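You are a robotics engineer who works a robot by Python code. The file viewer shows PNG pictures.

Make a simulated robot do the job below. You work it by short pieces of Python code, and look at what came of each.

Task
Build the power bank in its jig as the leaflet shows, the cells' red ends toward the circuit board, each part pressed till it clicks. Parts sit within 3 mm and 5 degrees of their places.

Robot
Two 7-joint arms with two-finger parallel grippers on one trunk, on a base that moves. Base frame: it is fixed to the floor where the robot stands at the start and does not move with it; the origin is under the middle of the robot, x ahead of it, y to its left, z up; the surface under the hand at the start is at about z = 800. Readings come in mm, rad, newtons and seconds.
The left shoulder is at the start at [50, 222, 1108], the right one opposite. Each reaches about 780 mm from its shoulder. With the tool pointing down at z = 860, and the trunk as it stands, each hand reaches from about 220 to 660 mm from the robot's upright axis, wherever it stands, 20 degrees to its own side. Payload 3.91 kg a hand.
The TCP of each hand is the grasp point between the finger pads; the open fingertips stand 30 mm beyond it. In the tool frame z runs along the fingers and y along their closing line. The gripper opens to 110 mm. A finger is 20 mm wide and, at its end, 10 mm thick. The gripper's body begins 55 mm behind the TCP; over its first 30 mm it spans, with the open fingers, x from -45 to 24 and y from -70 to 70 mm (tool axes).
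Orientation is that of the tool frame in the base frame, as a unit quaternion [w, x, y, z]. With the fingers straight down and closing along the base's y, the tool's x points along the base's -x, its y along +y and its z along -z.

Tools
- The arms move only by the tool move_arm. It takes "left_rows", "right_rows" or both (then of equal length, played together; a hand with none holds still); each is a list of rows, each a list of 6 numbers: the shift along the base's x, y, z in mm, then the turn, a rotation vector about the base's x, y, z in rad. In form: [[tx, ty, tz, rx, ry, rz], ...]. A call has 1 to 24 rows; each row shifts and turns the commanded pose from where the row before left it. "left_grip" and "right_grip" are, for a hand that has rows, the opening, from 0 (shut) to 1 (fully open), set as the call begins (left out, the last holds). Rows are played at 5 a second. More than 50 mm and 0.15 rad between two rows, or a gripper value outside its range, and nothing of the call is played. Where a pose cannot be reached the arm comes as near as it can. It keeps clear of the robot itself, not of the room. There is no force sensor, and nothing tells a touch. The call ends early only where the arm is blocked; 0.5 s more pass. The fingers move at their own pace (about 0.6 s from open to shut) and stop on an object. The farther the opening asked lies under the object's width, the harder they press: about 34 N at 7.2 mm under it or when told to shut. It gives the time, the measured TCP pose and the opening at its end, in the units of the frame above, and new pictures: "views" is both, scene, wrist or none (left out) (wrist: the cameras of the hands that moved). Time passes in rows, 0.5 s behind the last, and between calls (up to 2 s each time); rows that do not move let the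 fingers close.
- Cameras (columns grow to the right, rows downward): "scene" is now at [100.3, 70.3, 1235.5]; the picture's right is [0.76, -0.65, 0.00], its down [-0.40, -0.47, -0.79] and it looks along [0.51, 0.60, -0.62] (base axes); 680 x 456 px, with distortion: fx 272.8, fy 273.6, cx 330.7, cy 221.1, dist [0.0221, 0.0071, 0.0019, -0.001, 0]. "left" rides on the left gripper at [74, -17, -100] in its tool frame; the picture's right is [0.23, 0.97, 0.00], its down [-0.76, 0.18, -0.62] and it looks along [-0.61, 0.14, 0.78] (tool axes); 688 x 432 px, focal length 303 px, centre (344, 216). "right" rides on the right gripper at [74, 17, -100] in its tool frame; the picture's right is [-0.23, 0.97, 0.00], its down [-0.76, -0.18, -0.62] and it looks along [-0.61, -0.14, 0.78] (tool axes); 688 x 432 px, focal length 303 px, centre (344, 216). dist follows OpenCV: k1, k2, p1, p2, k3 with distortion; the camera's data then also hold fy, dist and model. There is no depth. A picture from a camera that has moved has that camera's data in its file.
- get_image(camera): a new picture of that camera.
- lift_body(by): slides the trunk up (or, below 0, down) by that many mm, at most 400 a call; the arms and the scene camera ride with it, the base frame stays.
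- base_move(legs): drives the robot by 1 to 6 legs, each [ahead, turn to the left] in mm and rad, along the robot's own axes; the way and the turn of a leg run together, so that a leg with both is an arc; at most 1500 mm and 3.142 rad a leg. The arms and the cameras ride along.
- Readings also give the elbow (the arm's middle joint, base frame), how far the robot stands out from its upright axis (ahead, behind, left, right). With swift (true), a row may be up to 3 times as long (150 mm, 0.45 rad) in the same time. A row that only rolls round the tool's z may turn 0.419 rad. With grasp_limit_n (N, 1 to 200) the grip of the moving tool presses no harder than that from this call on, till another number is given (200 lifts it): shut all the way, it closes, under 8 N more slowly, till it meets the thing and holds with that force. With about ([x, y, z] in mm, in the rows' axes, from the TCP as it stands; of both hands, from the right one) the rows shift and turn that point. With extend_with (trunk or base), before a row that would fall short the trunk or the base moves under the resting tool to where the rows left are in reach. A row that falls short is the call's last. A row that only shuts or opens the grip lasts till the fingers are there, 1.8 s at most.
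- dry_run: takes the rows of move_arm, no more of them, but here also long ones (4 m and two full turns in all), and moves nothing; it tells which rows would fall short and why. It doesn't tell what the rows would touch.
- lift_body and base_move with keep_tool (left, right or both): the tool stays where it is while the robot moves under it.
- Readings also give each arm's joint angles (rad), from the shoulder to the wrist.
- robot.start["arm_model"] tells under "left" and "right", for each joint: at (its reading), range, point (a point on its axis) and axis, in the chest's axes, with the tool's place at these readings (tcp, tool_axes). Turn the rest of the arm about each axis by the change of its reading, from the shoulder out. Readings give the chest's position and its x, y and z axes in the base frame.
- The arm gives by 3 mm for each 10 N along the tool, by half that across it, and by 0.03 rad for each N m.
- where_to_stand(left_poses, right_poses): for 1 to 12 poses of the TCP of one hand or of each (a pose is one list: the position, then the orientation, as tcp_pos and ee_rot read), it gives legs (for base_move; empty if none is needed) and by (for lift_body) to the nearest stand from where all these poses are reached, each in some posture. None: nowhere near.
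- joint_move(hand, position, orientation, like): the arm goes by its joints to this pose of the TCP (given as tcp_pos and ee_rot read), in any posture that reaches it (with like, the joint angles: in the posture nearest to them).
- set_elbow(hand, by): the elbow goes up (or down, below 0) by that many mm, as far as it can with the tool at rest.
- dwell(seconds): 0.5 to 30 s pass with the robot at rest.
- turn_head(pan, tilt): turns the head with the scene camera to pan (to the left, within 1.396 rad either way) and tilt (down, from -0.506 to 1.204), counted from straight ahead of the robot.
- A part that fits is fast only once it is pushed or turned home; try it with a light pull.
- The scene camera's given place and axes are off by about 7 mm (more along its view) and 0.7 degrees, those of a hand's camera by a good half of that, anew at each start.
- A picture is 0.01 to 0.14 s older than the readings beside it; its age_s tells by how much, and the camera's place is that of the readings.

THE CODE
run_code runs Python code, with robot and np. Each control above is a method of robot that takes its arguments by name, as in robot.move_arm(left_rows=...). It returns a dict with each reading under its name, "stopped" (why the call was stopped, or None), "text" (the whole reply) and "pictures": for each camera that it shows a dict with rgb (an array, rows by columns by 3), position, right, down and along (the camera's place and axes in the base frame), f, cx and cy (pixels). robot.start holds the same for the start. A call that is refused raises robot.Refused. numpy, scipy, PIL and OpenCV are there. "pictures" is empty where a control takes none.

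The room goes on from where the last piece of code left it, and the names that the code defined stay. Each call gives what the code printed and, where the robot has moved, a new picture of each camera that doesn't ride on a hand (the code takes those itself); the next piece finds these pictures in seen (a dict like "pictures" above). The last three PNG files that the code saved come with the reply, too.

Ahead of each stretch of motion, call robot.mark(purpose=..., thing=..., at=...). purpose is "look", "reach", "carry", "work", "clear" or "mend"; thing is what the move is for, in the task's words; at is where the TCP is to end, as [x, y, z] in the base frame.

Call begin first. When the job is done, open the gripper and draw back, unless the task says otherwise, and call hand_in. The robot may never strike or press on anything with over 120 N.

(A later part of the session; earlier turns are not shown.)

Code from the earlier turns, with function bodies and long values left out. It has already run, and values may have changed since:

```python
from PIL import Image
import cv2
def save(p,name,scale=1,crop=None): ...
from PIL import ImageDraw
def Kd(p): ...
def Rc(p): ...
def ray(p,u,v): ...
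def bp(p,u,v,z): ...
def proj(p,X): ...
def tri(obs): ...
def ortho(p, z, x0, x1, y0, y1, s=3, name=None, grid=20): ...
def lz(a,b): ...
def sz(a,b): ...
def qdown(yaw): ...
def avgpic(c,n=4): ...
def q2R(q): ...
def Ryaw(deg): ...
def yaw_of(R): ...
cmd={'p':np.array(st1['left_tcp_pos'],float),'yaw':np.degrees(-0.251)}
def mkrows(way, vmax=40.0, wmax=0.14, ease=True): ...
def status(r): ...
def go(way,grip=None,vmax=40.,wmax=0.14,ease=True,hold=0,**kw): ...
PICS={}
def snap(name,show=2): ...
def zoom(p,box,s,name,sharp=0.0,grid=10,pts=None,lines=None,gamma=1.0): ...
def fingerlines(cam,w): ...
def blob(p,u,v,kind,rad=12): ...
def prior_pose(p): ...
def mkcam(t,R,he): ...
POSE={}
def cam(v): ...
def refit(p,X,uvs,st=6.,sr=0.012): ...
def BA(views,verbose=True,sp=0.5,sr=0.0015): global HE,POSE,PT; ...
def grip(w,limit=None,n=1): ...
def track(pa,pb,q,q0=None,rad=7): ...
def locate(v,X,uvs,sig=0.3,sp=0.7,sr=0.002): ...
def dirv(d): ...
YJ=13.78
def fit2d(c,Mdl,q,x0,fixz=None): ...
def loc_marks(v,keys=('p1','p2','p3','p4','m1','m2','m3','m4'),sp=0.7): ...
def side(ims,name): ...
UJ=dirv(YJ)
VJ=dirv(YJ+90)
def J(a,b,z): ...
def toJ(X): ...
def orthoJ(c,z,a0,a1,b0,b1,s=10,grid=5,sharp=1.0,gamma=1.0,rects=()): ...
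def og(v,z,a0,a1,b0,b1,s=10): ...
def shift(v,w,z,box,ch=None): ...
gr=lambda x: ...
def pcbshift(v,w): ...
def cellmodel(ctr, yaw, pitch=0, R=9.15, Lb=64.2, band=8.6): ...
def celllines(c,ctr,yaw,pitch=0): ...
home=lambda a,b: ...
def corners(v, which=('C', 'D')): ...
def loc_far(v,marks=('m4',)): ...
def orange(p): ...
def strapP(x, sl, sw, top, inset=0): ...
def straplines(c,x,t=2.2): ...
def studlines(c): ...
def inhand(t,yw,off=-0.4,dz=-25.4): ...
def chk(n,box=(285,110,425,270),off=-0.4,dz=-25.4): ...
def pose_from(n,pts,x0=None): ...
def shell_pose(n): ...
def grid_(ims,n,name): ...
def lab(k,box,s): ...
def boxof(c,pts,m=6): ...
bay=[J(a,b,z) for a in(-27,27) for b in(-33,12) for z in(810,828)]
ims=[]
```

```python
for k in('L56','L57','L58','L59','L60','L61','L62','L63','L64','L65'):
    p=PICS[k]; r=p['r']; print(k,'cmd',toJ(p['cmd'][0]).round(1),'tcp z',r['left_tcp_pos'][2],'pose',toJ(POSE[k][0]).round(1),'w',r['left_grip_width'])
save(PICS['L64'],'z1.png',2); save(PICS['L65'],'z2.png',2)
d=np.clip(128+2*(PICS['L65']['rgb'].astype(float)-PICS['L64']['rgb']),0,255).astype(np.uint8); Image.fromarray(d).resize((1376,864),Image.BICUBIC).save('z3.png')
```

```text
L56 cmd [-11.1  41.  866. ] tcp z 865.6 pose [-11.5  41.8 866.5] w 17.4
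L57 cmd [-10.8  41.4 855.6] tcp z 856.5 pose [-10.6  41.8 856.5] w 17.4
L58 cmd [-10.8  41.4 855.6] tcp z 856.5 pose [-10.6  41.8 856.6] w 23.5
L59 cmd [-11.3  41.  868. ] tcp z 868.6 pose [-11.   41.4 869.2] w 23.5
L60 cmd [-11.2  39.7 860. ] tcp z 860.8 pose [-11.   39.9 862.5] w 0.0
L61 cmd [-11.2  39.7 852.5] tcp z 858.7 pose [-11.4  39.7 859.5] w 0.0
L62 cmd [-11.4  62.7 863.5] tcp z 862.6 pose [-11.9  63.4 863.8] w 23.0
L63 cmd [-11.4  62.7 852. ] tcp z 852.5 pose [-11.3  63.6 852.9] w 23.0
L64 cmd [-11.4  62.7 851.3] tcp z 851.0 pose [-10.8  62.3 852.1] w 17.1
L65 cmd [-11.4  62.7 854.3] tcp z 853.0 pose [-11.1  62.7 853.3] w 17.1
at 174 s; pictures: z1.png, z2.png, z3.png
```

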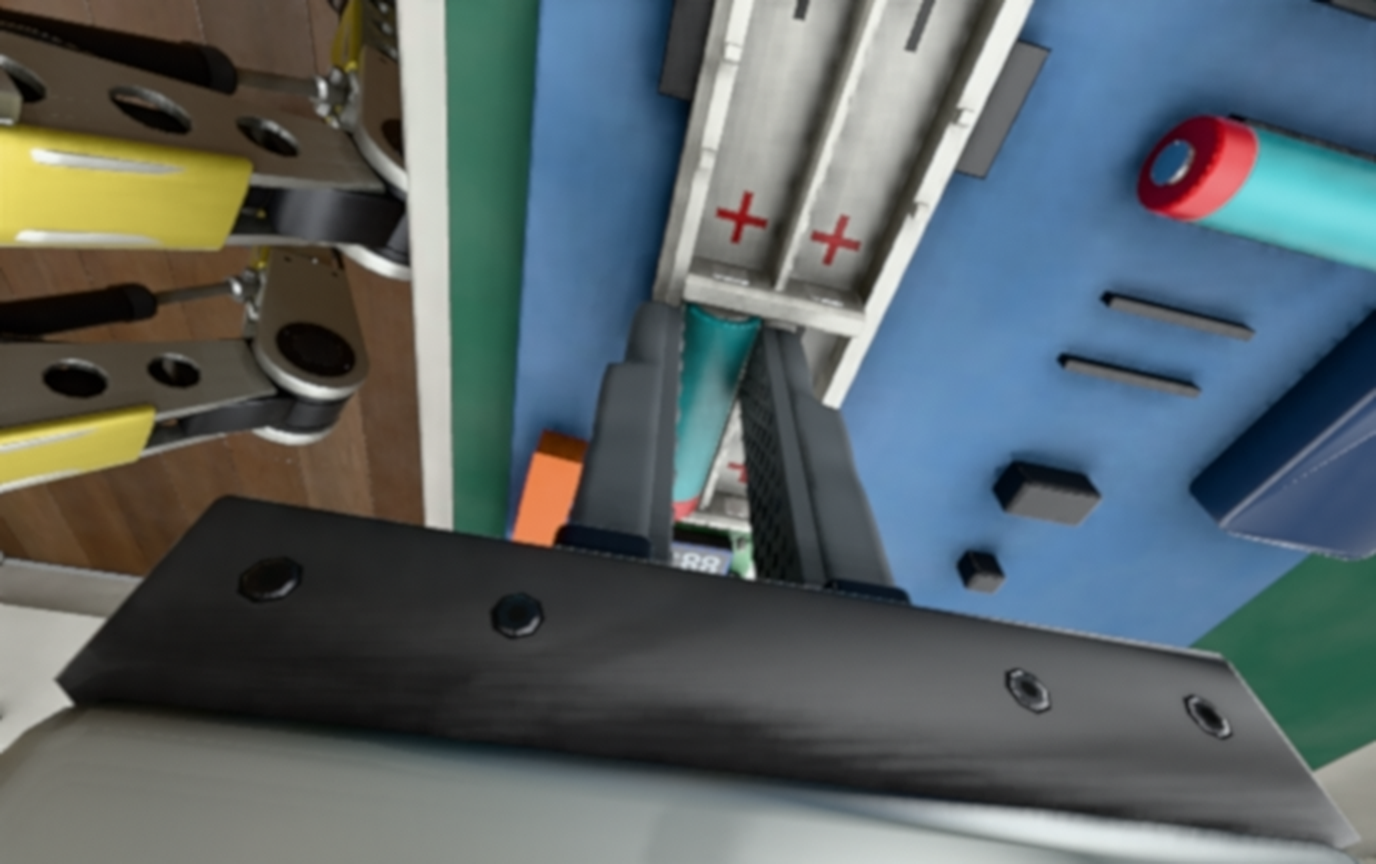

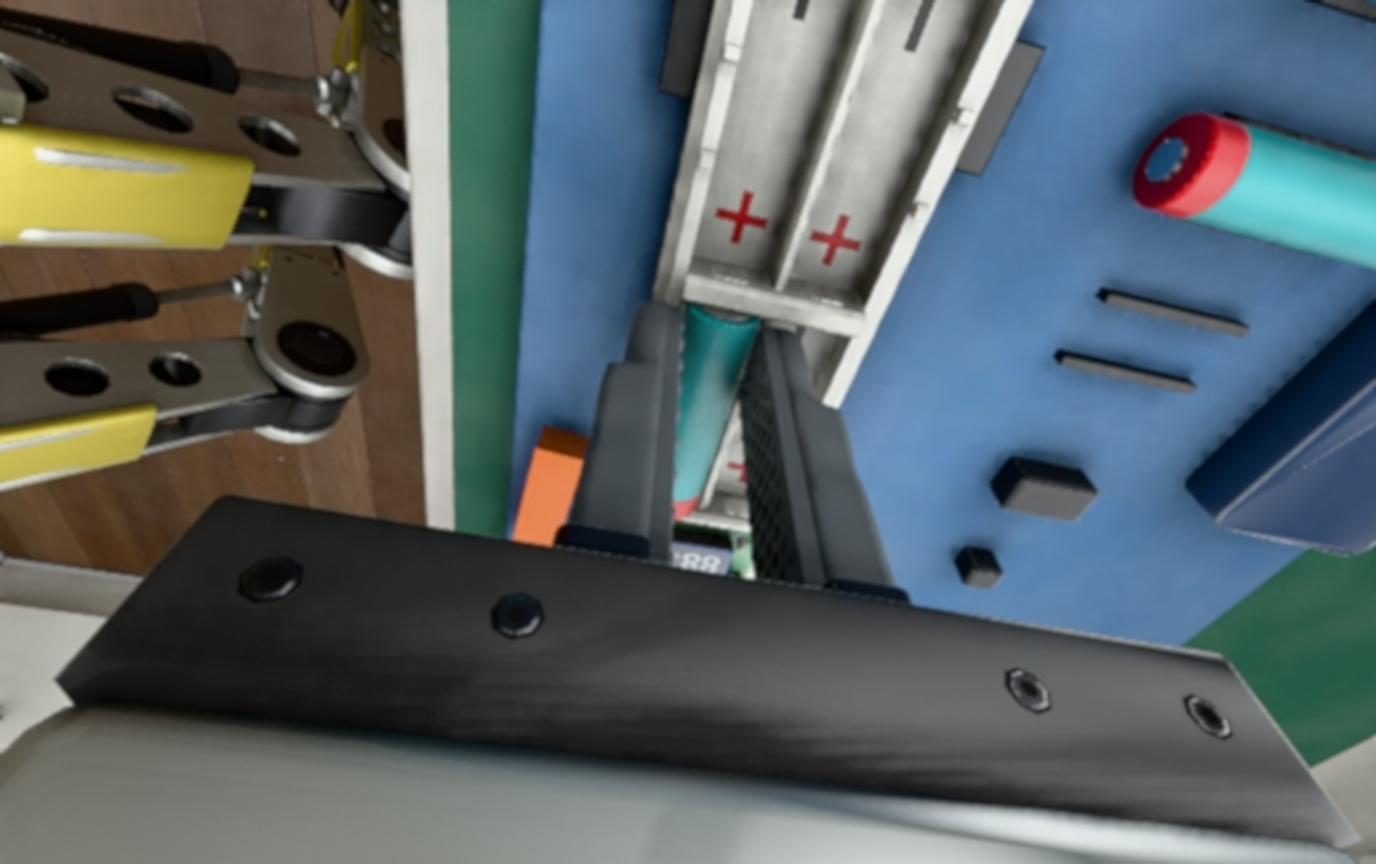

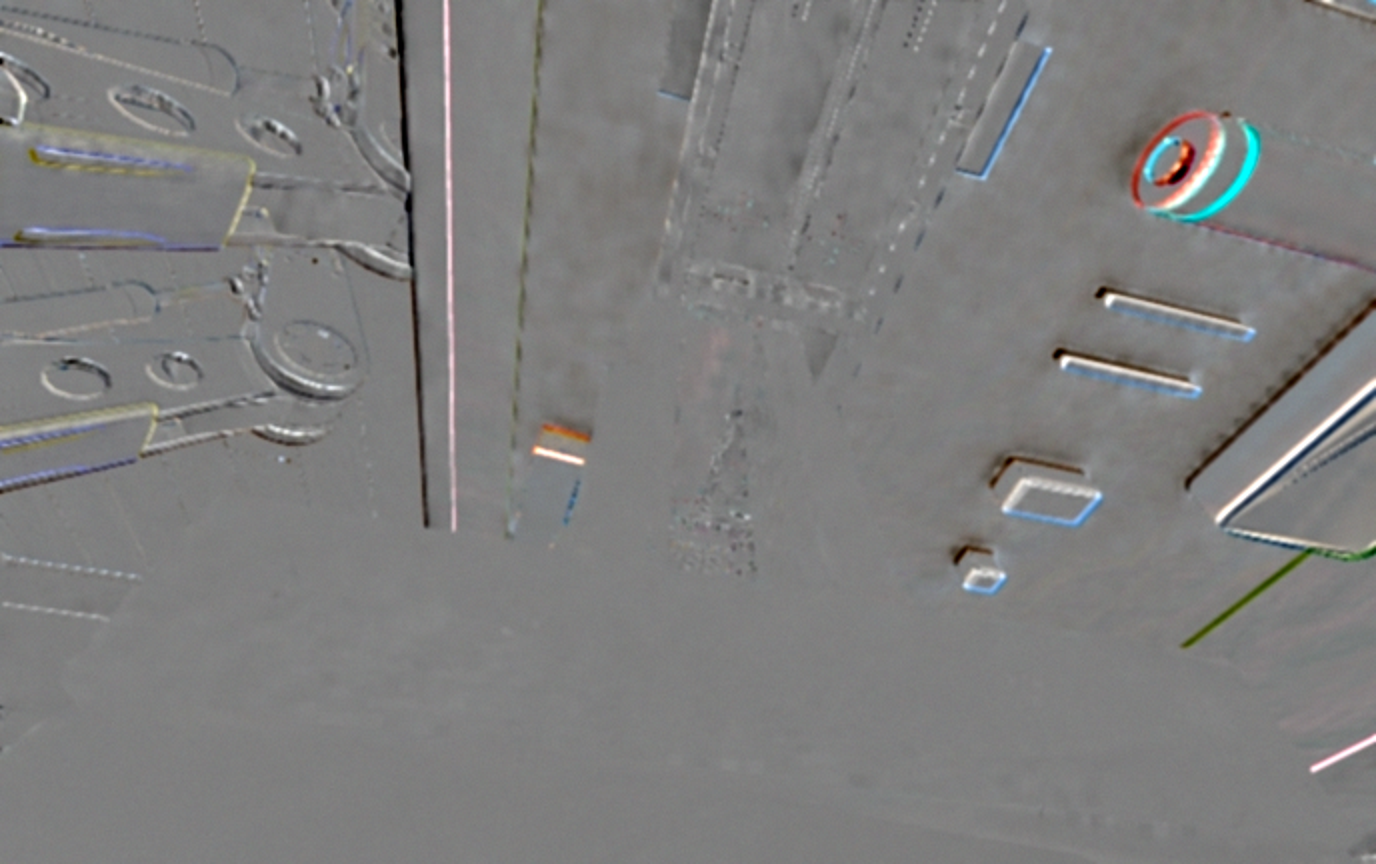

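```python
p0=cmd['p'].copy()
robot.mark(purpose='clear',thing='strap',at=[p0[0],p0[1],870])
grip(54,200)
tg=J(-0.3,-3.4,866)+np.array([-0.6,0,0])
go([(np.r_[p0[:2],868],cmd['yaw'])],vmax=10)
robot.mark(purpose='reach',thing='display',at=[tg[0],tg[1],858.5])
mid=(p0+tg)/2; mid[2]=872
go([(mid,cmd['yaw']),(tg,cmd['yaw'])],grip=29,vmax=16)
v=snap('L94',2)
n='L94'; POSE[n]=prior_pose(v); c=cam(n)
zoom(c,(290,30,430,230),5,'z1.png',sharp=1,lines=studlines(c)+straplines(c,np.r_[J(0,41.1,832),YJ,47,14,11.2]),pts=proj(c,[PT['pin1'],PT['pin2']]))
print(toJ(POSE[n][0]))
```

```text
t 174.7 cmd [401.7 467.6 854. ] -76.2 | tcp [403.  468.1 852.7] err [ 1.3  0.5 -1.3] roterr deg [-0.07 -0.09 -0.13] grip 54.0 stopped None
   q [-0.621, 1.768, 0.284, 2.288, 1.463, -1.204, -0.257] elbow [256.5, 692.1, 1147.4] chest z 1107.3
t 175.5 cmd [401.7 467.6 868. ] -76.2 | tcp [401.9 467.6 869.3] err [0.2 0.  1.3] roterr deg [-0.07 -0.09 -0.13] grip 54.0 stopped None
   q [-0.555, 1.738, 0.288, 2.3, 1.494, -1.271, -0.272] elbow [254.3, 699.4, 1140.4] chest z 1107.3
t 176.6 cmd [412.3 424.8 866. ] -76.2 | tcp [413.  423.9 865.7] err [ 0.7 -0.9 -0.3] roterr deg [ 0.09 -0.07 -0.13] grip 28.8 stopped None
   q [-0.803, 2.012, 0.457, 2.269, 1.559, -1.079, -0.113] elbow [305.4, 656.1, 1192.3] chest z 1111.5
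[-2.3000e-01 -3.6400e+00  8.6582e+02]
at 177 s; pictures: scene, L94.png, z1.png
```

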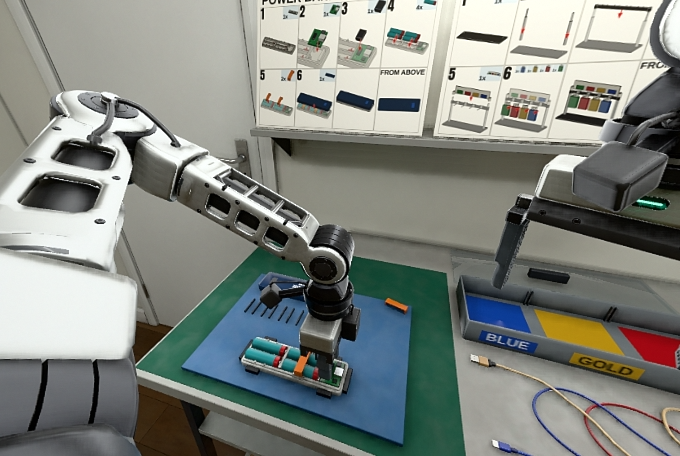

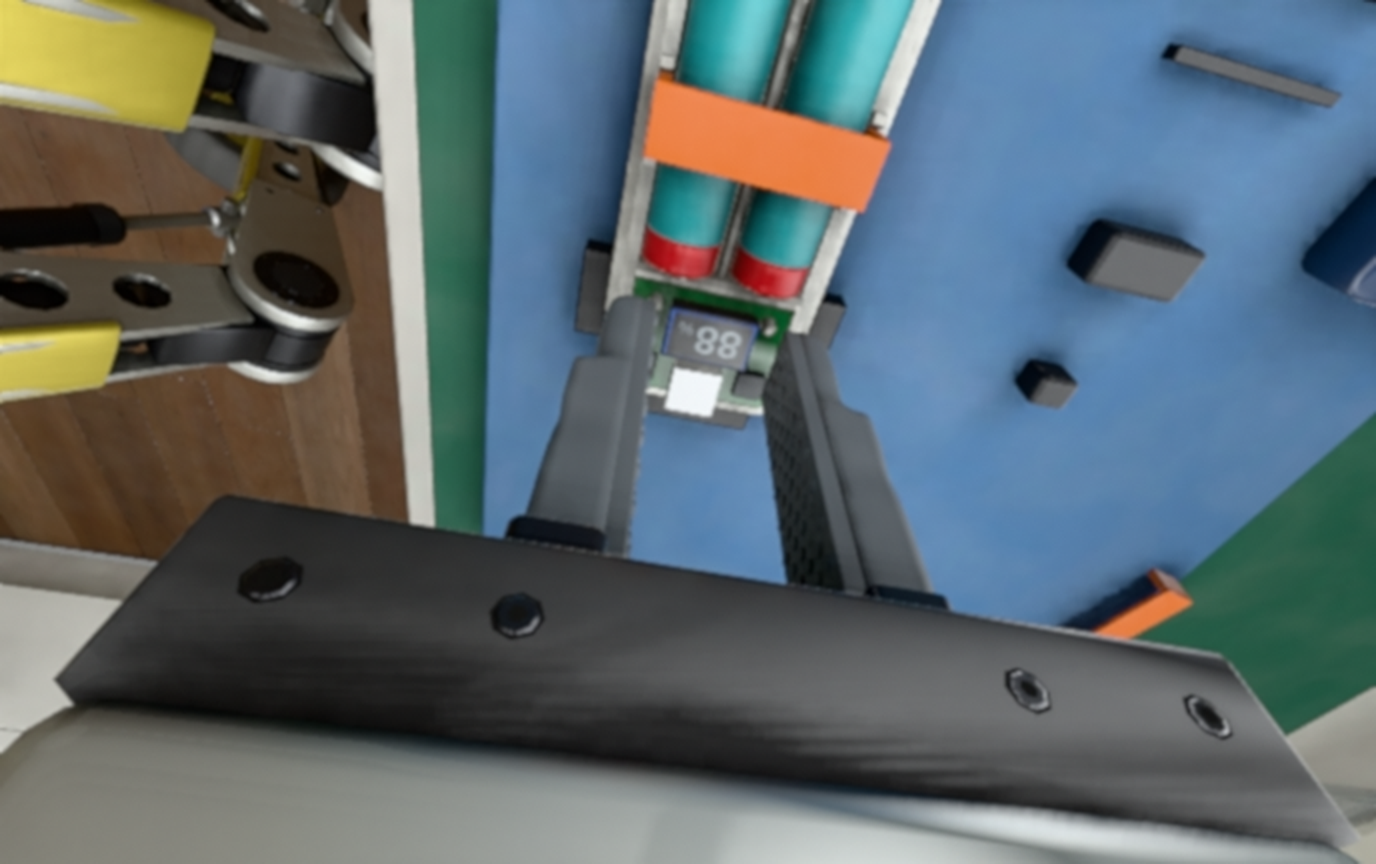

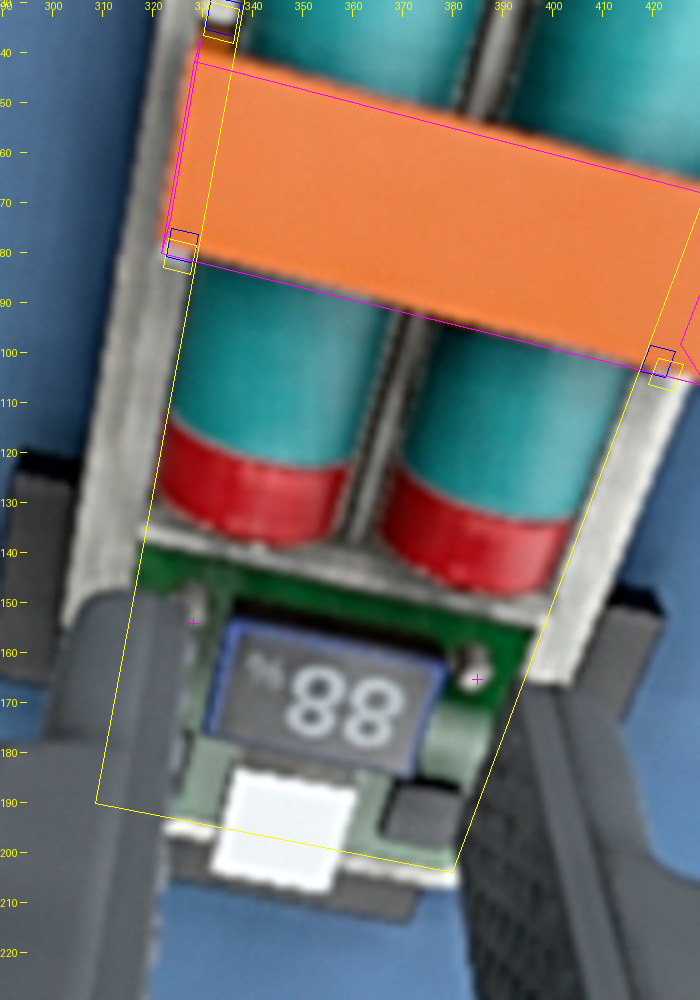

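```python
p=cmd['p'].copy(); p[2]=858.7
go([(p,cmd['yaw'])],vmax=5,grip=25)
grip(0,6)
v=snap('L95',0)
robot.mark(purpose='work',thing='display',at=[p[0],p[1],861.2])
p=p.copy(); p[2]=861.2
go([(p,cmd['yaw'])],vmax=1.3)
v=snap('L96',0)
def diff(a,b,box,s,g=2):
    d=np.clip(128+g*(PICS[b]['rgb'].astype(float)-PICS[a]['rgb']),0,255).astype(np.uint8)
    return zoom(dict(rgb=d),box,s,None)
box=(280,30,440,230)
side([zoom(PICS['L95'],box,3,None,sharp=1),zoom(PICS['L96'],box,3,None,sharp=1),diff('L95','L96',box,3)],'z1.png')
```

```text
t 177.3 cmd [412.3 424.8 858.7] -76.2 | tcp [413.7 424.3 856.9] err [ 1.4 -0.5 -1.8] roterr deg [ 0.07  0.09 -0.13] grip 25.0 stopped None
   q [-0.827, 2.021, 0.452, 2.264, 1.539, -1.054, -0.105] elbow [311.0, 653.4, 1188.8] chest z 1111.5
t 178.4 cmd [412.3 424.8 858.7] -76.2 | tcp [413.7 424.4 857. ] err [ 1.4 -0.4 -1.7] roterr deg [ 0.09 -0.07 -0.13] grip 21.5 stopped None
   q [-0.827, 2.021, 0.452, 2.264, 1.539, -1.056, -0.105] elbow [311.0, 653.4, 1188.8] chest z 1111.5
t 179.0 cmd [412.3 424.8 861.2] -76.2 | tcp [412.4 426.1 859.8] err [ 0.1  1.3 -1.4] roterr deg [ 0.09 -0.07 -0.13] grip 21.5 stopped None
   q [-0.82, 2.018, 0.452, 2.265, 1.545, -1.061, -0.106] elbow [311.5, 656.9, 1192.1] chest z 1111.5
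at 179 s; pictures: scene, z1.png
```

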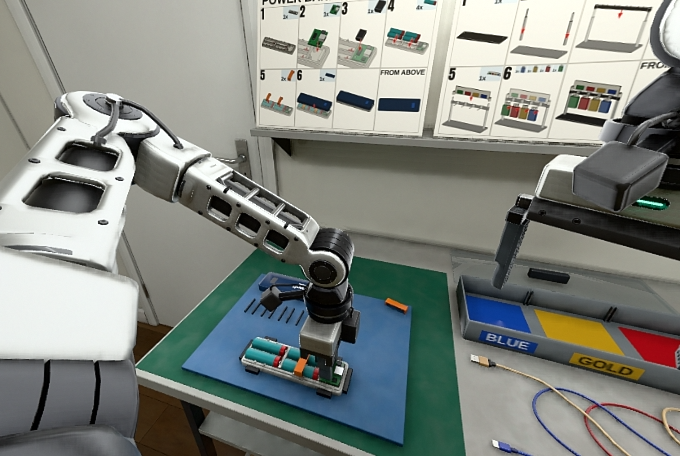

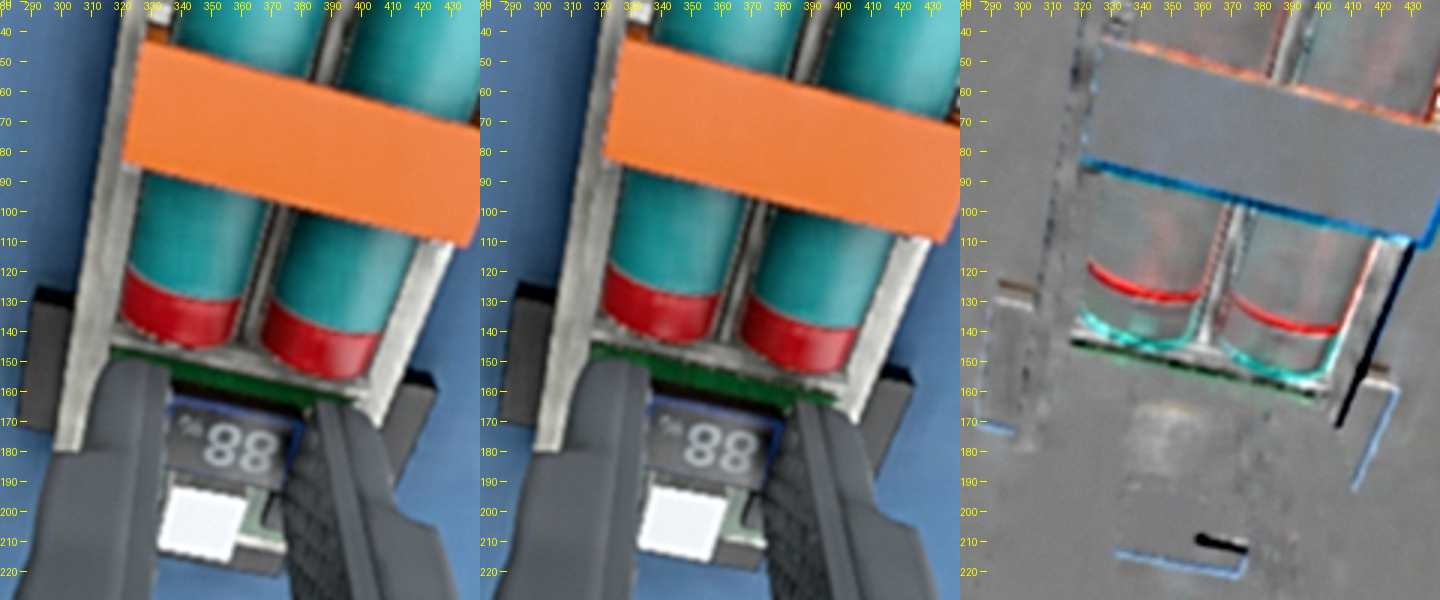

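```python
ims=[]
def relocate(n,refn,pts):
    c0=cam(refn); q=np.array([p for p,z in pts],float); X=np.array([bp(c0,*p,z) for p,z in pts])
    POSE[n]=prior_pose(PICS[n]); q2=track(PICS[refn],PICS[n],q,proj(cam(n),X),rad=5)
    e=locate(n,X,q2,0.3); print(e.round(1).tolist())
c=cam('L48'); print(proj(c,[PT['pin1'],PT['pin2']]))
for k in('L44','L45','L46','L47','L48','L94'):
    im=orthoJ(cam(k),826.5,-20,20,-33,11,s=10,grid=5,sharp=1.2,gamma=0.8); ImageDraw.Draw(im).text((30,20),k,fill=(255,0,0)); ims.append(im)
grid_(ims,3,'z1.png')
side([zoom(PICS[k],(310,125,410,215),7,None,sharp=1.2,gamma=0.7) for k in('L48','L94')],'z2.png')
```

```text
[[328.71896134 153.58416875]
 [384.06603722 164.871253  ]]
at 179 s; pictures: z1.png, z2.png
```

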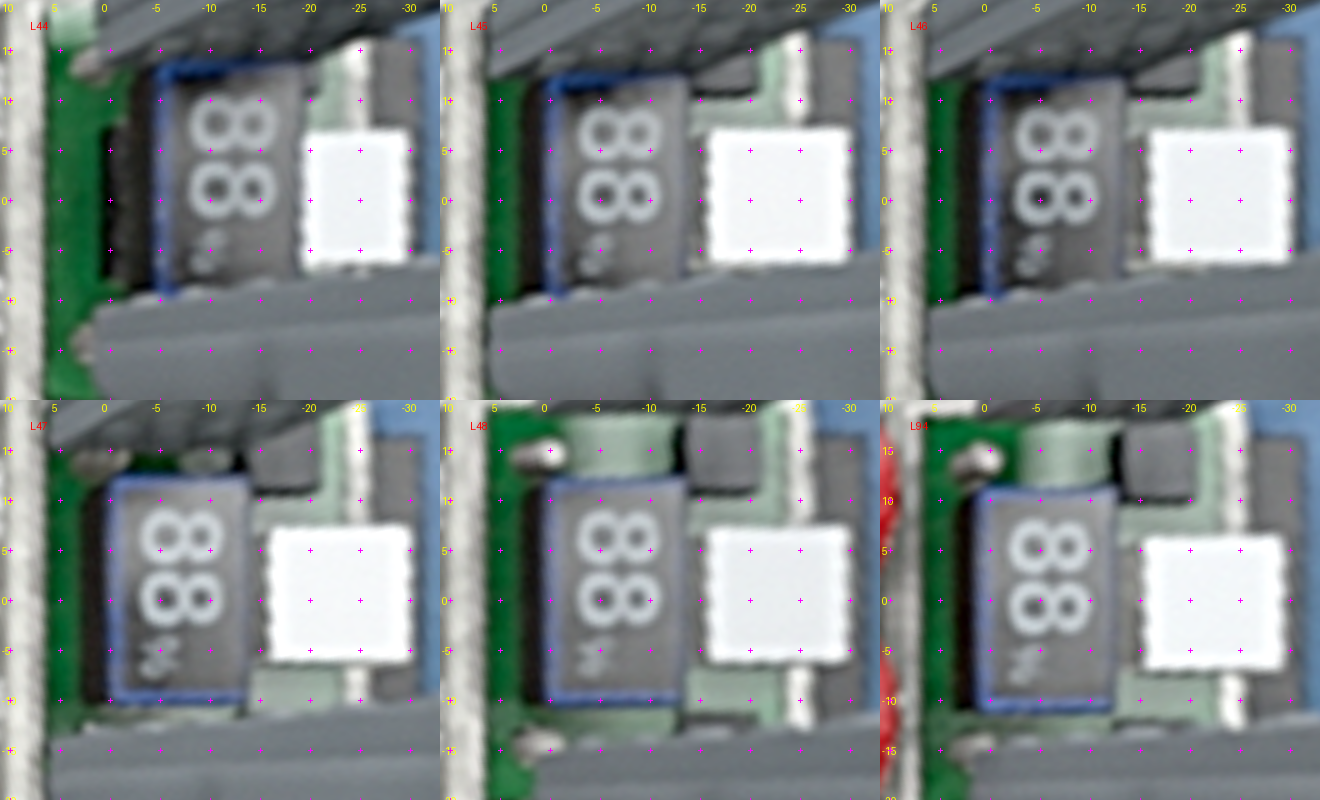

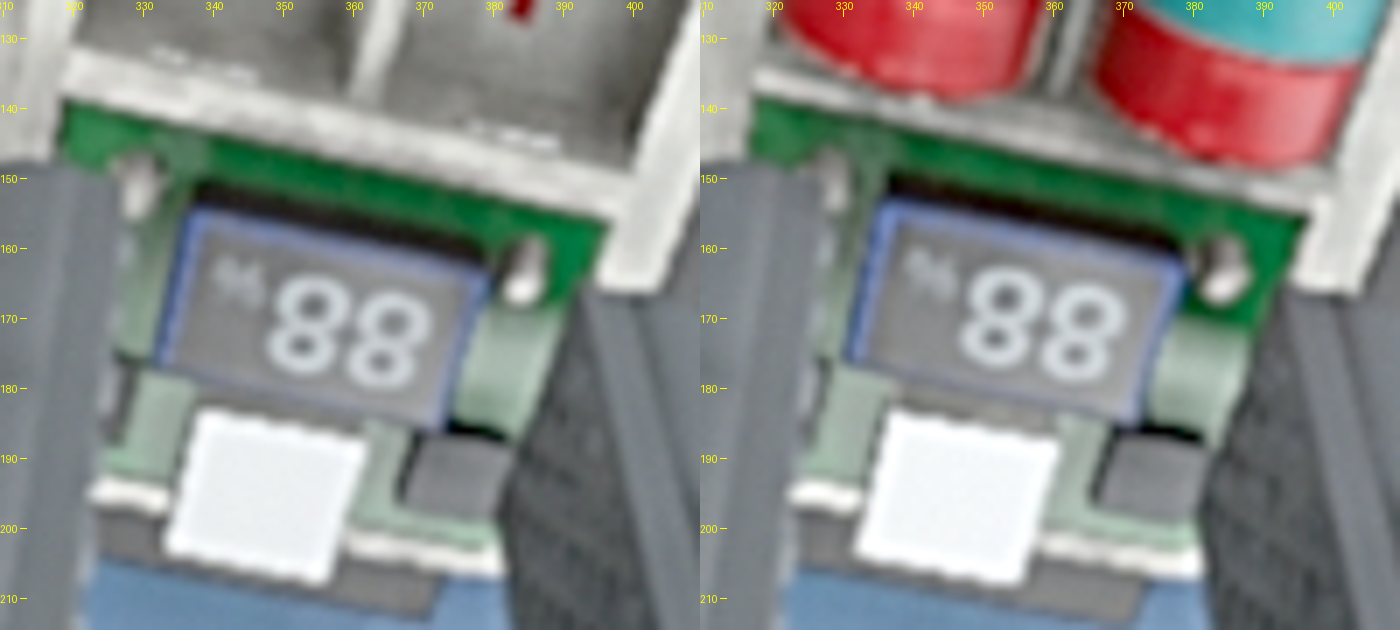

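```python
def ecc_shift(a,b,box):
    x0,y0,x1,y1=box
    A=cv2.cvtColor(PICS[a]['rgb'],cv2.COLOR_RGB2GRAY).astype(np.float32); B=cv2.cvtColor(PICS[b]['rgb'],cv2.COLOR_RGB2GRAY).astype(np.float32)
    W=np.array([[1,0,x0],[0,1,y0]],np.float32)
    try: cc,W=cv2.findTransformECC(A[y0:y1,x0:x1].copy(),B,W,cv2.MOTION_TRANSLATION,(3,100,1e-6),None,3)
    except cv2.error: return np.array([np.nan,np.nan])
    return np.array([W[0,2]-x0,W[1,2]-y0])
regs={'pcb chip':(343,129,368,156),'pcb hdr':(310,142,321,160),'shell plus':(266,104,294,134),'shell plus2':(262,152,288,176),'shell corner':(372,104,392,122),'stop side':(354,82,372,99),'stop end':(394,124,408,146)}
im=zoom(PICS['L36'],(250,70,420,230),5,None,sharp=1,lines=[[(b[0],b[1]),(b[2],b[1]),(b[2],b[3]),(b[0],b[3]),(b[0],b[1])] for b in regs.values()]); im.save('z1.png')
print(list(regs))
for a,b in[('L9','L10'),('L9','L11'),('L9','L14'),('L9','L16'),('L9','L18'),('L9','L19'),('L9','L20'),('L9','L22'),('L9','L24'),('L9','L25'),('L9','L26'),('L9','L27'),('L9','L28'),('L9','L30'),('L9','L31'),('L9','L32'),('L9','L34'),('L9','L35'),('L9','L36'),('L9','L37'),('L9','L39')]:
    s=np.array([ecc_shift(a,b,r) for r in regs.values()])
    print(b,round(PICS[b]['cmd'][0][2],1),' '.join('(%5.2f %5.2f)'%tuple(x) for x in s))
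c=cam('L9')
for k,(r,z) in zip(regs,zip(regs.values(),(826,825,811,811,818,815,815))):
    X=bp(c,(r[0]+r[2])/2,(r[1]+r[3])/2,z); print(k,'px per mm up',(proj(c,X+[0,0,1])-proj(c,X)).round(2))
```

```text
['pcb chip', 'pcb hdr', 'shell plus', 'shell plus2', 'shell corner', 'stop side', 'stop end']
L10 846.5 (-0.07  0.23) (-0.29  0.20) (-0.27  0.32) (-0.35  0.45) (-0.14  0.11) (-0.19  0.58) (-0.21  0.60)
L11 858.3 ( 0.01  0.09) (-0.22  0.13) ( 1.02 -1.89) ( 0.98 -2.25) (-0.51 -2.63) (-0.40 -1.19) (-0.90 -1.83)
L14 857.8 ( 0.05  0.23) (-0.25  0.26) ( 1.14 -2.75) ( 1.01 -2.87) ( 0.33 -3.18) ( 0.34 -2.67) ( 0.13 -2.93)
L16 856.3 ( 0.07  0.18) (-0.13  0.00) ( 0.57 -0.52) ( 0.45 -0.64) (-0.08 -0.61) (-0.14  0.24) (-0.41 -0.20)
L18 846.5 (-0.03  0.66) (-0.69  0.20) (-0.29  0.49) (-0.38  0.66) ( 0.10  0.54) (-0.12  1.33) (-0.05  1.44)
L19 856.6 ( 0.04  0.25) (-0.38 -0.20) ( 0.49 -0.15) ( 0.37 -0.14) ( 0.33 -0.06) ( 0.12  0.59) (-0.17  0.17)
L20 859.2 ( 0.11  0.16) (-0.35 -0.10) ( 1.77 -2.82) ( 1.70 -3.45) (-0.55 -3.37) (-0.15 -1.78) (-0.99 -2.66)
L22 855.8 (-0.22  0.11) (  nan   nan) ( 0.89  0.38) ( 0.75  0.28) ( 0.63  0.17) ( 0.46  0.80) ( 0.29  0.29)
L24 855.2 ( 2.17  1.16) (-1.23 -0.95) ( 1.87  0.92) ( 1.70  0.85) ( 1.52  0.58) ( 1.46  1.30) ( 1.56  1.05)
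L25 857.6 (-0.24  0.29) (-0.45  0.31) ( 1.63 -0.96) ( 1.50 -1.09) ( 0.63 -1.30) ( 1.04 -0.50) ( 0.80 -0.86)
L26 852.7 (-0.24  0.56) (-0.64  0.15) (-0.15 -0.06) (-0.30  0.03) (-0.08 -0.04) ( 0.58  0.19) ( 0.52  0.24)
L27 857.6 (-0.20  0.52) (-0.54  0.39) ( 0.84 -1.23) ( 0.74 -1.57) (-0.70 -1.65) ( 0.28 -0.74) (-0.29 -1.22)
L28 855.9 (-0.18  0.37) (  nan   nan) ( 0.22  0.14) ( 0.13  0.14) (-0.07 -0.09) (-0.18  0.30) (-0.14  0.01)
L30 856.0 ( 2.25  2.11) (  nan   nan) ( 3.00  0.99) ( 2.66  0.79) ( 2.68  0.90) ( 2.68  1.36) ( 2.57  0.89)
L31 856.0 (-0.39  1.19) (-0.73  1.25) ( 1.19  0.43) ( 0.96  0.33) ( 0.89  0.28) ( 2.42  0.66) ( 2.44  0.56)
L32 855.6 (-0.43  1.16) (-0.49  1.29) (-0.12  0.80) (-0.19  0.59) (-0.50  0.33) ( 0.46  1.11) ( 0.11  0.66)
L34 853.0 (-0.43  1.37) (-0.61  1.70) ( 0.47  1.62) ( 0.44  1.41) ( 0.01  1.28) ( 0.57  2.17) ( 0.15  1.68)
L35 835.0 (-0.37  2.78) (-1.00  2.83) ( 0.10  2.90) (-0.04  3.00) ( 0.15  2.65) (-0.08  3.66) ( 0.60  3.95)
L36 854.5 (-0.21  2.23) (-0.68  2.22) ( 1.28  2.24) ( 1.24  1.98) ( 1.01  1.94) ( 1.20  2.84) ( 0.85  2.32)
L37 856.1 (-0.21  2.23) (-0.57  2.01) ( 1.52  1.67) ( 1.48  1.38) ( 1.05  1.48) ( 1.70  2.21) ( 1.33  1.72)
L39 855.8 ( 0.77  1.81) (  nan   nan) ( 1.98  1.80) ( 1.79  1.32) ( 1.27  1.61) ( 2.85  2.86) ( 2.35  2.24)
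pcb chip px per mm up [[0.02 0.96]]
pcb hdr px per mm up [[-0.2   0.98]]
shell plus px per mm up [[-0.39  0.77]]
shell plus2 px per mm up [[-0.38  0.92]]
shell corner px per mm up [[0.18 0.79]]
stop side px per mm up [[0.07 0.68]]
stop end px per mm up [[0.27 0.86]]
at 179 s; pictures: z1.png
```

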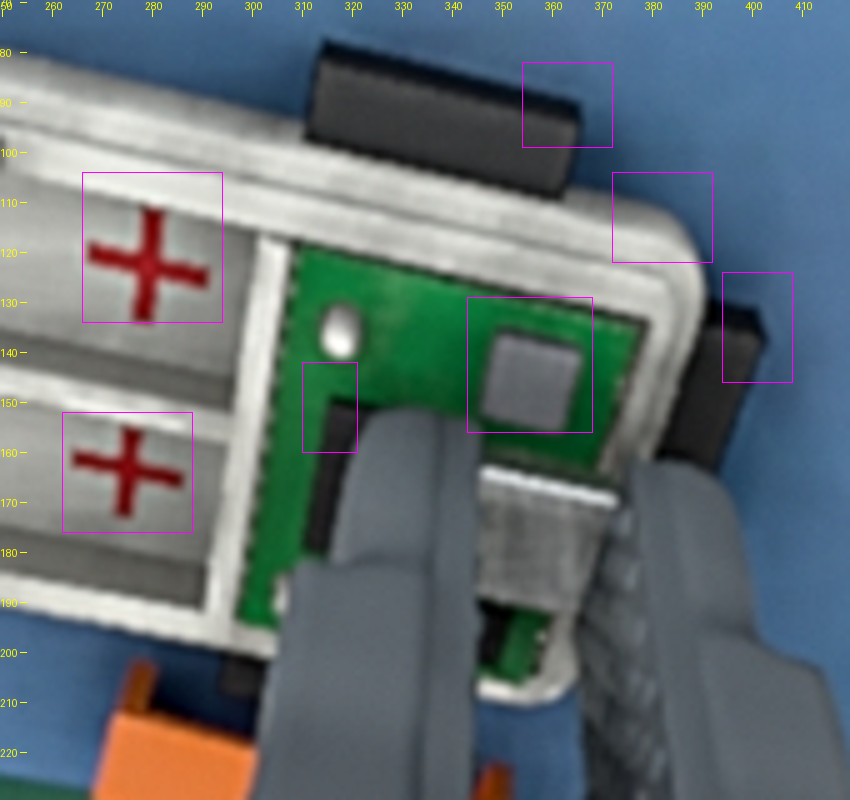

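```python
p=cmd['p'].copy(); p[2]=900
robot.mark(purpose='mend',thing='circuit board',at=p.tolist())
q=p.copy(); q[2]=868
go([(q,cmd['yaw']),(p,cmd['yaw'])],vmax=8,grasp_limit_n=12,grip=0)
v=snap('L97',2)
S3=avgpic('scene',6)
zoom(S3,(280,320,370,410),8,'z1.png',sharp=1.2)
```

```text
t 180.5 cmd [412.3 424.8 900. ] -76.2 | tcp [414.  425.  899.2] err [ 1.7  0.2 -0.8] roterr deg [ 0.09 -0.07 -0.13] grip 21.4 stopped None
   q [-0.682, 1.983, 0.469, 2.285, 1.655, -1.176, -0.157] elbow [291.3, 663.4, 1197.7] chest z 1111.5
at 180 s; pictures: scene, L97.png, z1.png
```

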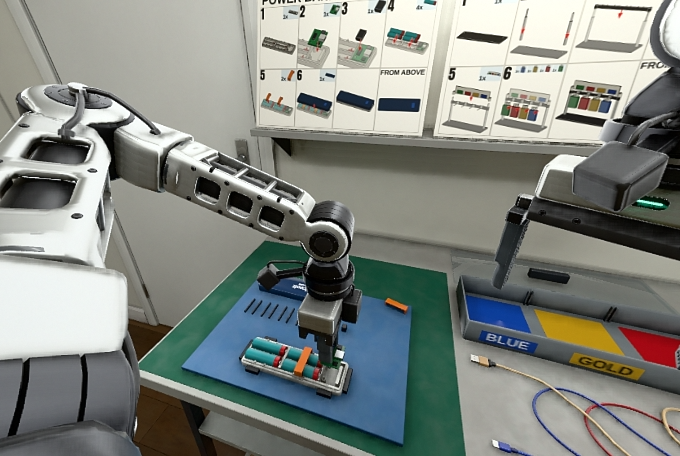

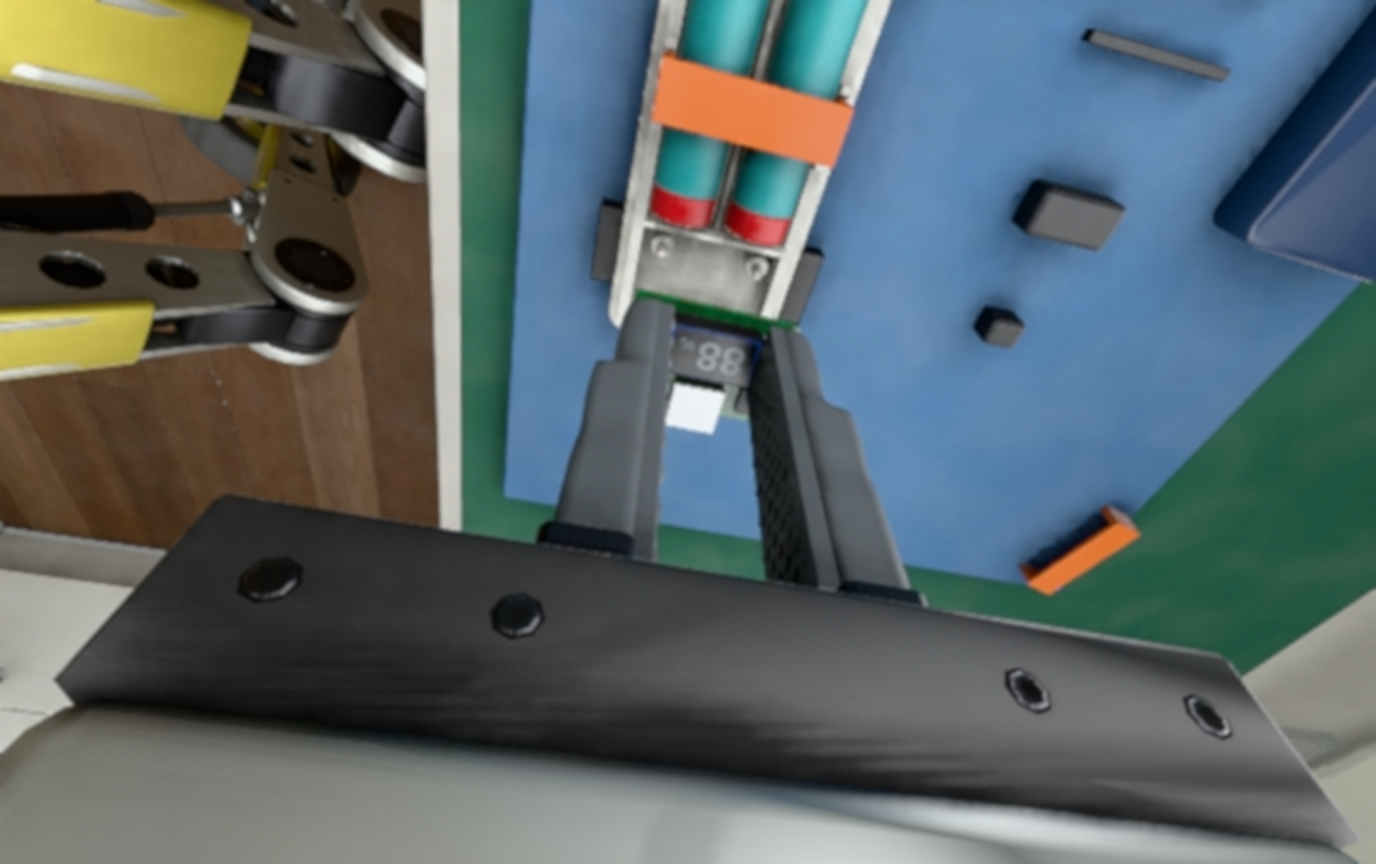

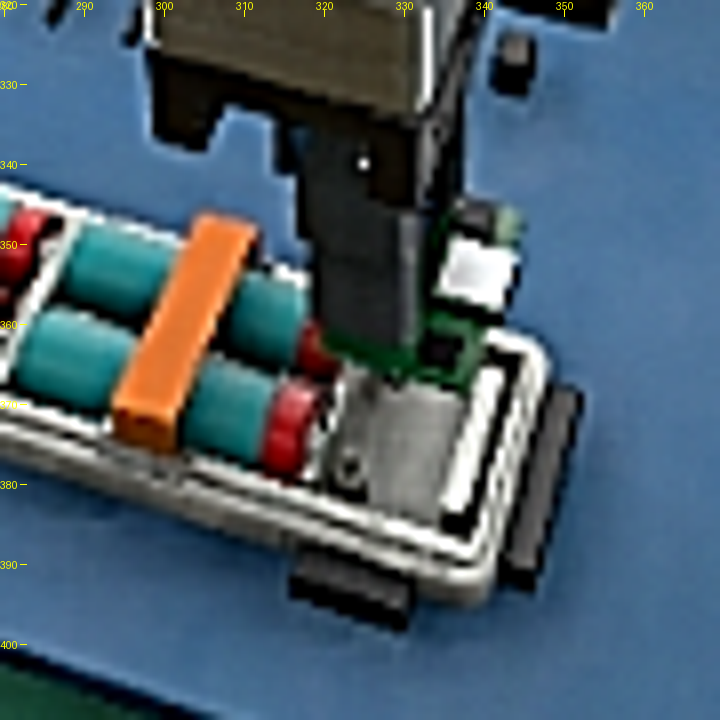

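```python
p=cmd['p'].copy(); p[2]=866.5
robot.mark(purpose='mend',thing='circuit board',at=[p[0],p[1],857.5])
go([(p,cmd['yaw'])],vmax=12)
v=snap('L98',0)
POSE['L95']=prior_pose(PICS['L95'])
pts=[((326.5,41),832),((321,83),832),((434,110.5),832),((333,35),824.3),((360,128),820),((404,140),820),((366,140),816),((446,71),832)]
relocate('L98','L95',pts); relocate('L96','L95',pts)
for k in('L95','L96','L98'): print(k,toJ(POSE[k][0]).round(2),yaw_of(POSE[k][1]))
print(ecc_shift('L95','L98',(336,166,372,212)),ecc_shift('L95','L98',(336,186,364,216)))
box=(280,30,440,230)
side([zoom(PICS['L95'],box,4.3,None,sharp=1,pts=[p for p,z in pts]),zoom(PICS['L98'],box,4.3,None,sharp=1)],'z1.png')
```

```text
t 181.5 cmd [412.3 424.8 866.5] -76.2 | tcp [413.5 426.3 866.3] err [ 1.2  1.5 -0.2] roterr deg [ 0.09 -0.07 -0.13] grip 21.4 stopped None
   q [-0.791, 2.018, 0.443, 2.267, 1.564, -1.072, -0.117] elbow [305.1, 656.8, 1196.5] chest z 1111.5
L98 tcp [413.93 424.97 866.15] -cmd [ 1.63  0.19 -0.35] roterr [ 0.04 -0.16  0.05] shift [ 0.58 -1.39  0.03] rms 0.67
[[0.4, -0.4], [-0.8, 2.2], [-0.3, -0.2], [0.3, -0.1], [0.1, 0.1], [0.2, 0.3], [0.7, 0.1], [-0.5, -0.3]]
L96 tcp [413.53 424.36 860.65] -cmd [ 1.24 -0.42 -0.55] roterr [ 0.07 -0.12 -0.03] shift [ 1.08 -1.58  0.66] rms 0.69
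[[0.4, -0.4], [-0.7, 2.4], [-0.2, -0.1], [0.1, -0.3], [0.1, 0.3], [0.0, 0.3], [0.9, -0.3], [-0.2, -0.0]]
L95 [ 1.9000e-01 -4.0600e+00  8.5848e+02] -76.2980131785427
L96 [ 2.2000e-01 -3.9600e+00  8.6065e+02] -76.24537215977193
L98 [ 7.5000e-01 -3.4600e+00  8.6615e+02] -76.17085861623958
[-0.3027954  -0.36143494] [-0.25802612 -0.23565674]
at 181 s; pictures: scene, z1.png
```

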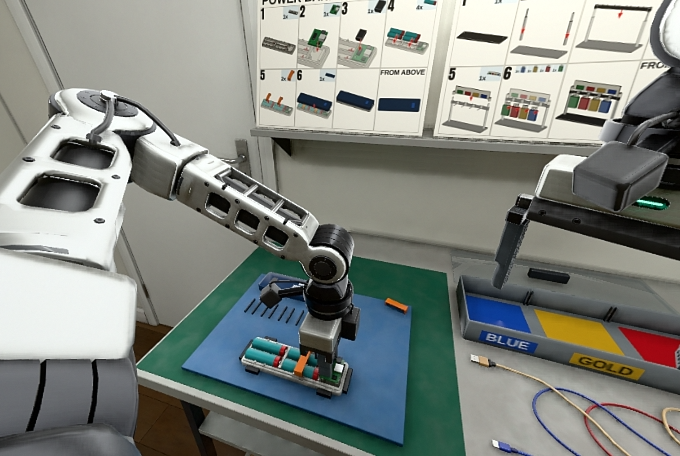

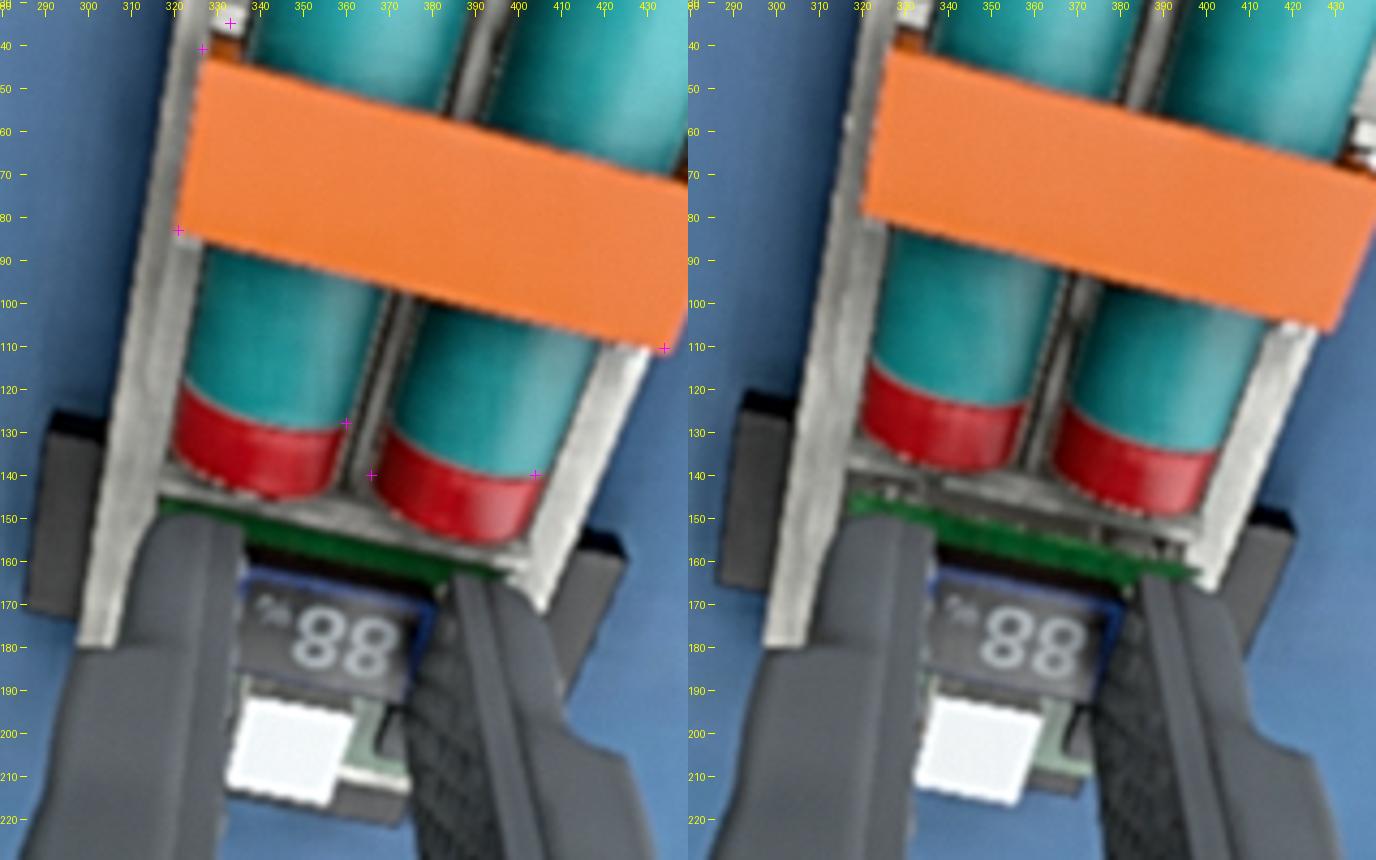

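```python
p=cmd['p']-0.2*UJ-0.1*VJ; p[2]=859.2
go([(p,cmd['yaw'])],vmax=3)
v=snap('L99',0)
relocate('L99','L95',pts); print(toJ(POSE['L99'][0]).round(2))
if POSE['L99'][0][2]<860.3:
    p=p.copy(); p[2]=854.9
    robot.mark(purpose='work',thing='circuit board',at=[p[0],p[1],857.5])
    go([(p,cmd['yaw'])],vmax=2,hold=1,grasp_limit_n=25,grip=0)
    v=snap('L100',0); relocate('L100','L95',pts); print(toJ(POSE['L100'][0]).round(2))
    side([zoom(PICS['L99'],box,3,None,sharp=1),zoom(PICS['L100'],box,3,None,sharp=1),diff('L99','L100',box,3)],'z1.png')
else: zoom(PICS['L99'],box,5,'z1.png',sharp=1)
```

```text
t 182.3 cmd [412.1 424.6 859.2] -76.2 | tcp [413.1 424.2 857.8] err [ 1.  -0.4 -1.4] roterr deg [ 0.09 -0.07 -0.13] grip 21.4 stopped None
   q [-0.817, 2.026, 0.44, 2.264, 1.545, -1.049, -0.106] elbow [310.2, 650.3, 1193.0] chest z 1111.5
L99 tcp [413.59 424.56 859.06] -cmd [ 1.46 -0.07 -0.14] roterr [ 0.1  -0.09 -0.03] shift [ 0.77 -0.4   0.5 ] rms 0.2
[[-0.4, -0.2], [-0.1, 0.2], [0.0, -0.0], [0.2, -0.0], [0.1, -0.1], [0.2, 0.0], [0.4, 0.0], [-0.3, 0.1]]
[ 3.2000e-01 -3.7700e+00  8.5906e+02]
t 183.2 cmd [412.1 424.6 854.9] -76.2 | tcp [413.1 424.1 857.3] err [ 1.  -0.5  2.4] roterr deg [ 0.18 -0.14 -0.13] grip 20.8 stopped None
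   q [-0.822, 2.03, 0.442, 2.262, 1.541, -1.045, -0.105] elbow [312.6, 654.2, 1191.5] chest z 1111.6
L100 tcp [413.53 424.47 858.74] -cmd [ 1.4  -0.16  3.84] roterr [ 0.1  -0.21 -0.09] shift [ 0.74 -0.09  0.91] rms 0.27
[[0.0, -0.3], [0.1, 0.3], [0.0, -0.2], [0.2, -0.2], [-0.1, -0.0], [-0.2, 0.2], [0.3, 0.8], [-0.2, -0.1]]
[ 2.4000e-01 -3.8500e+00  8.5874e+02]
at 183 s; pictures: scene, z1.png
```

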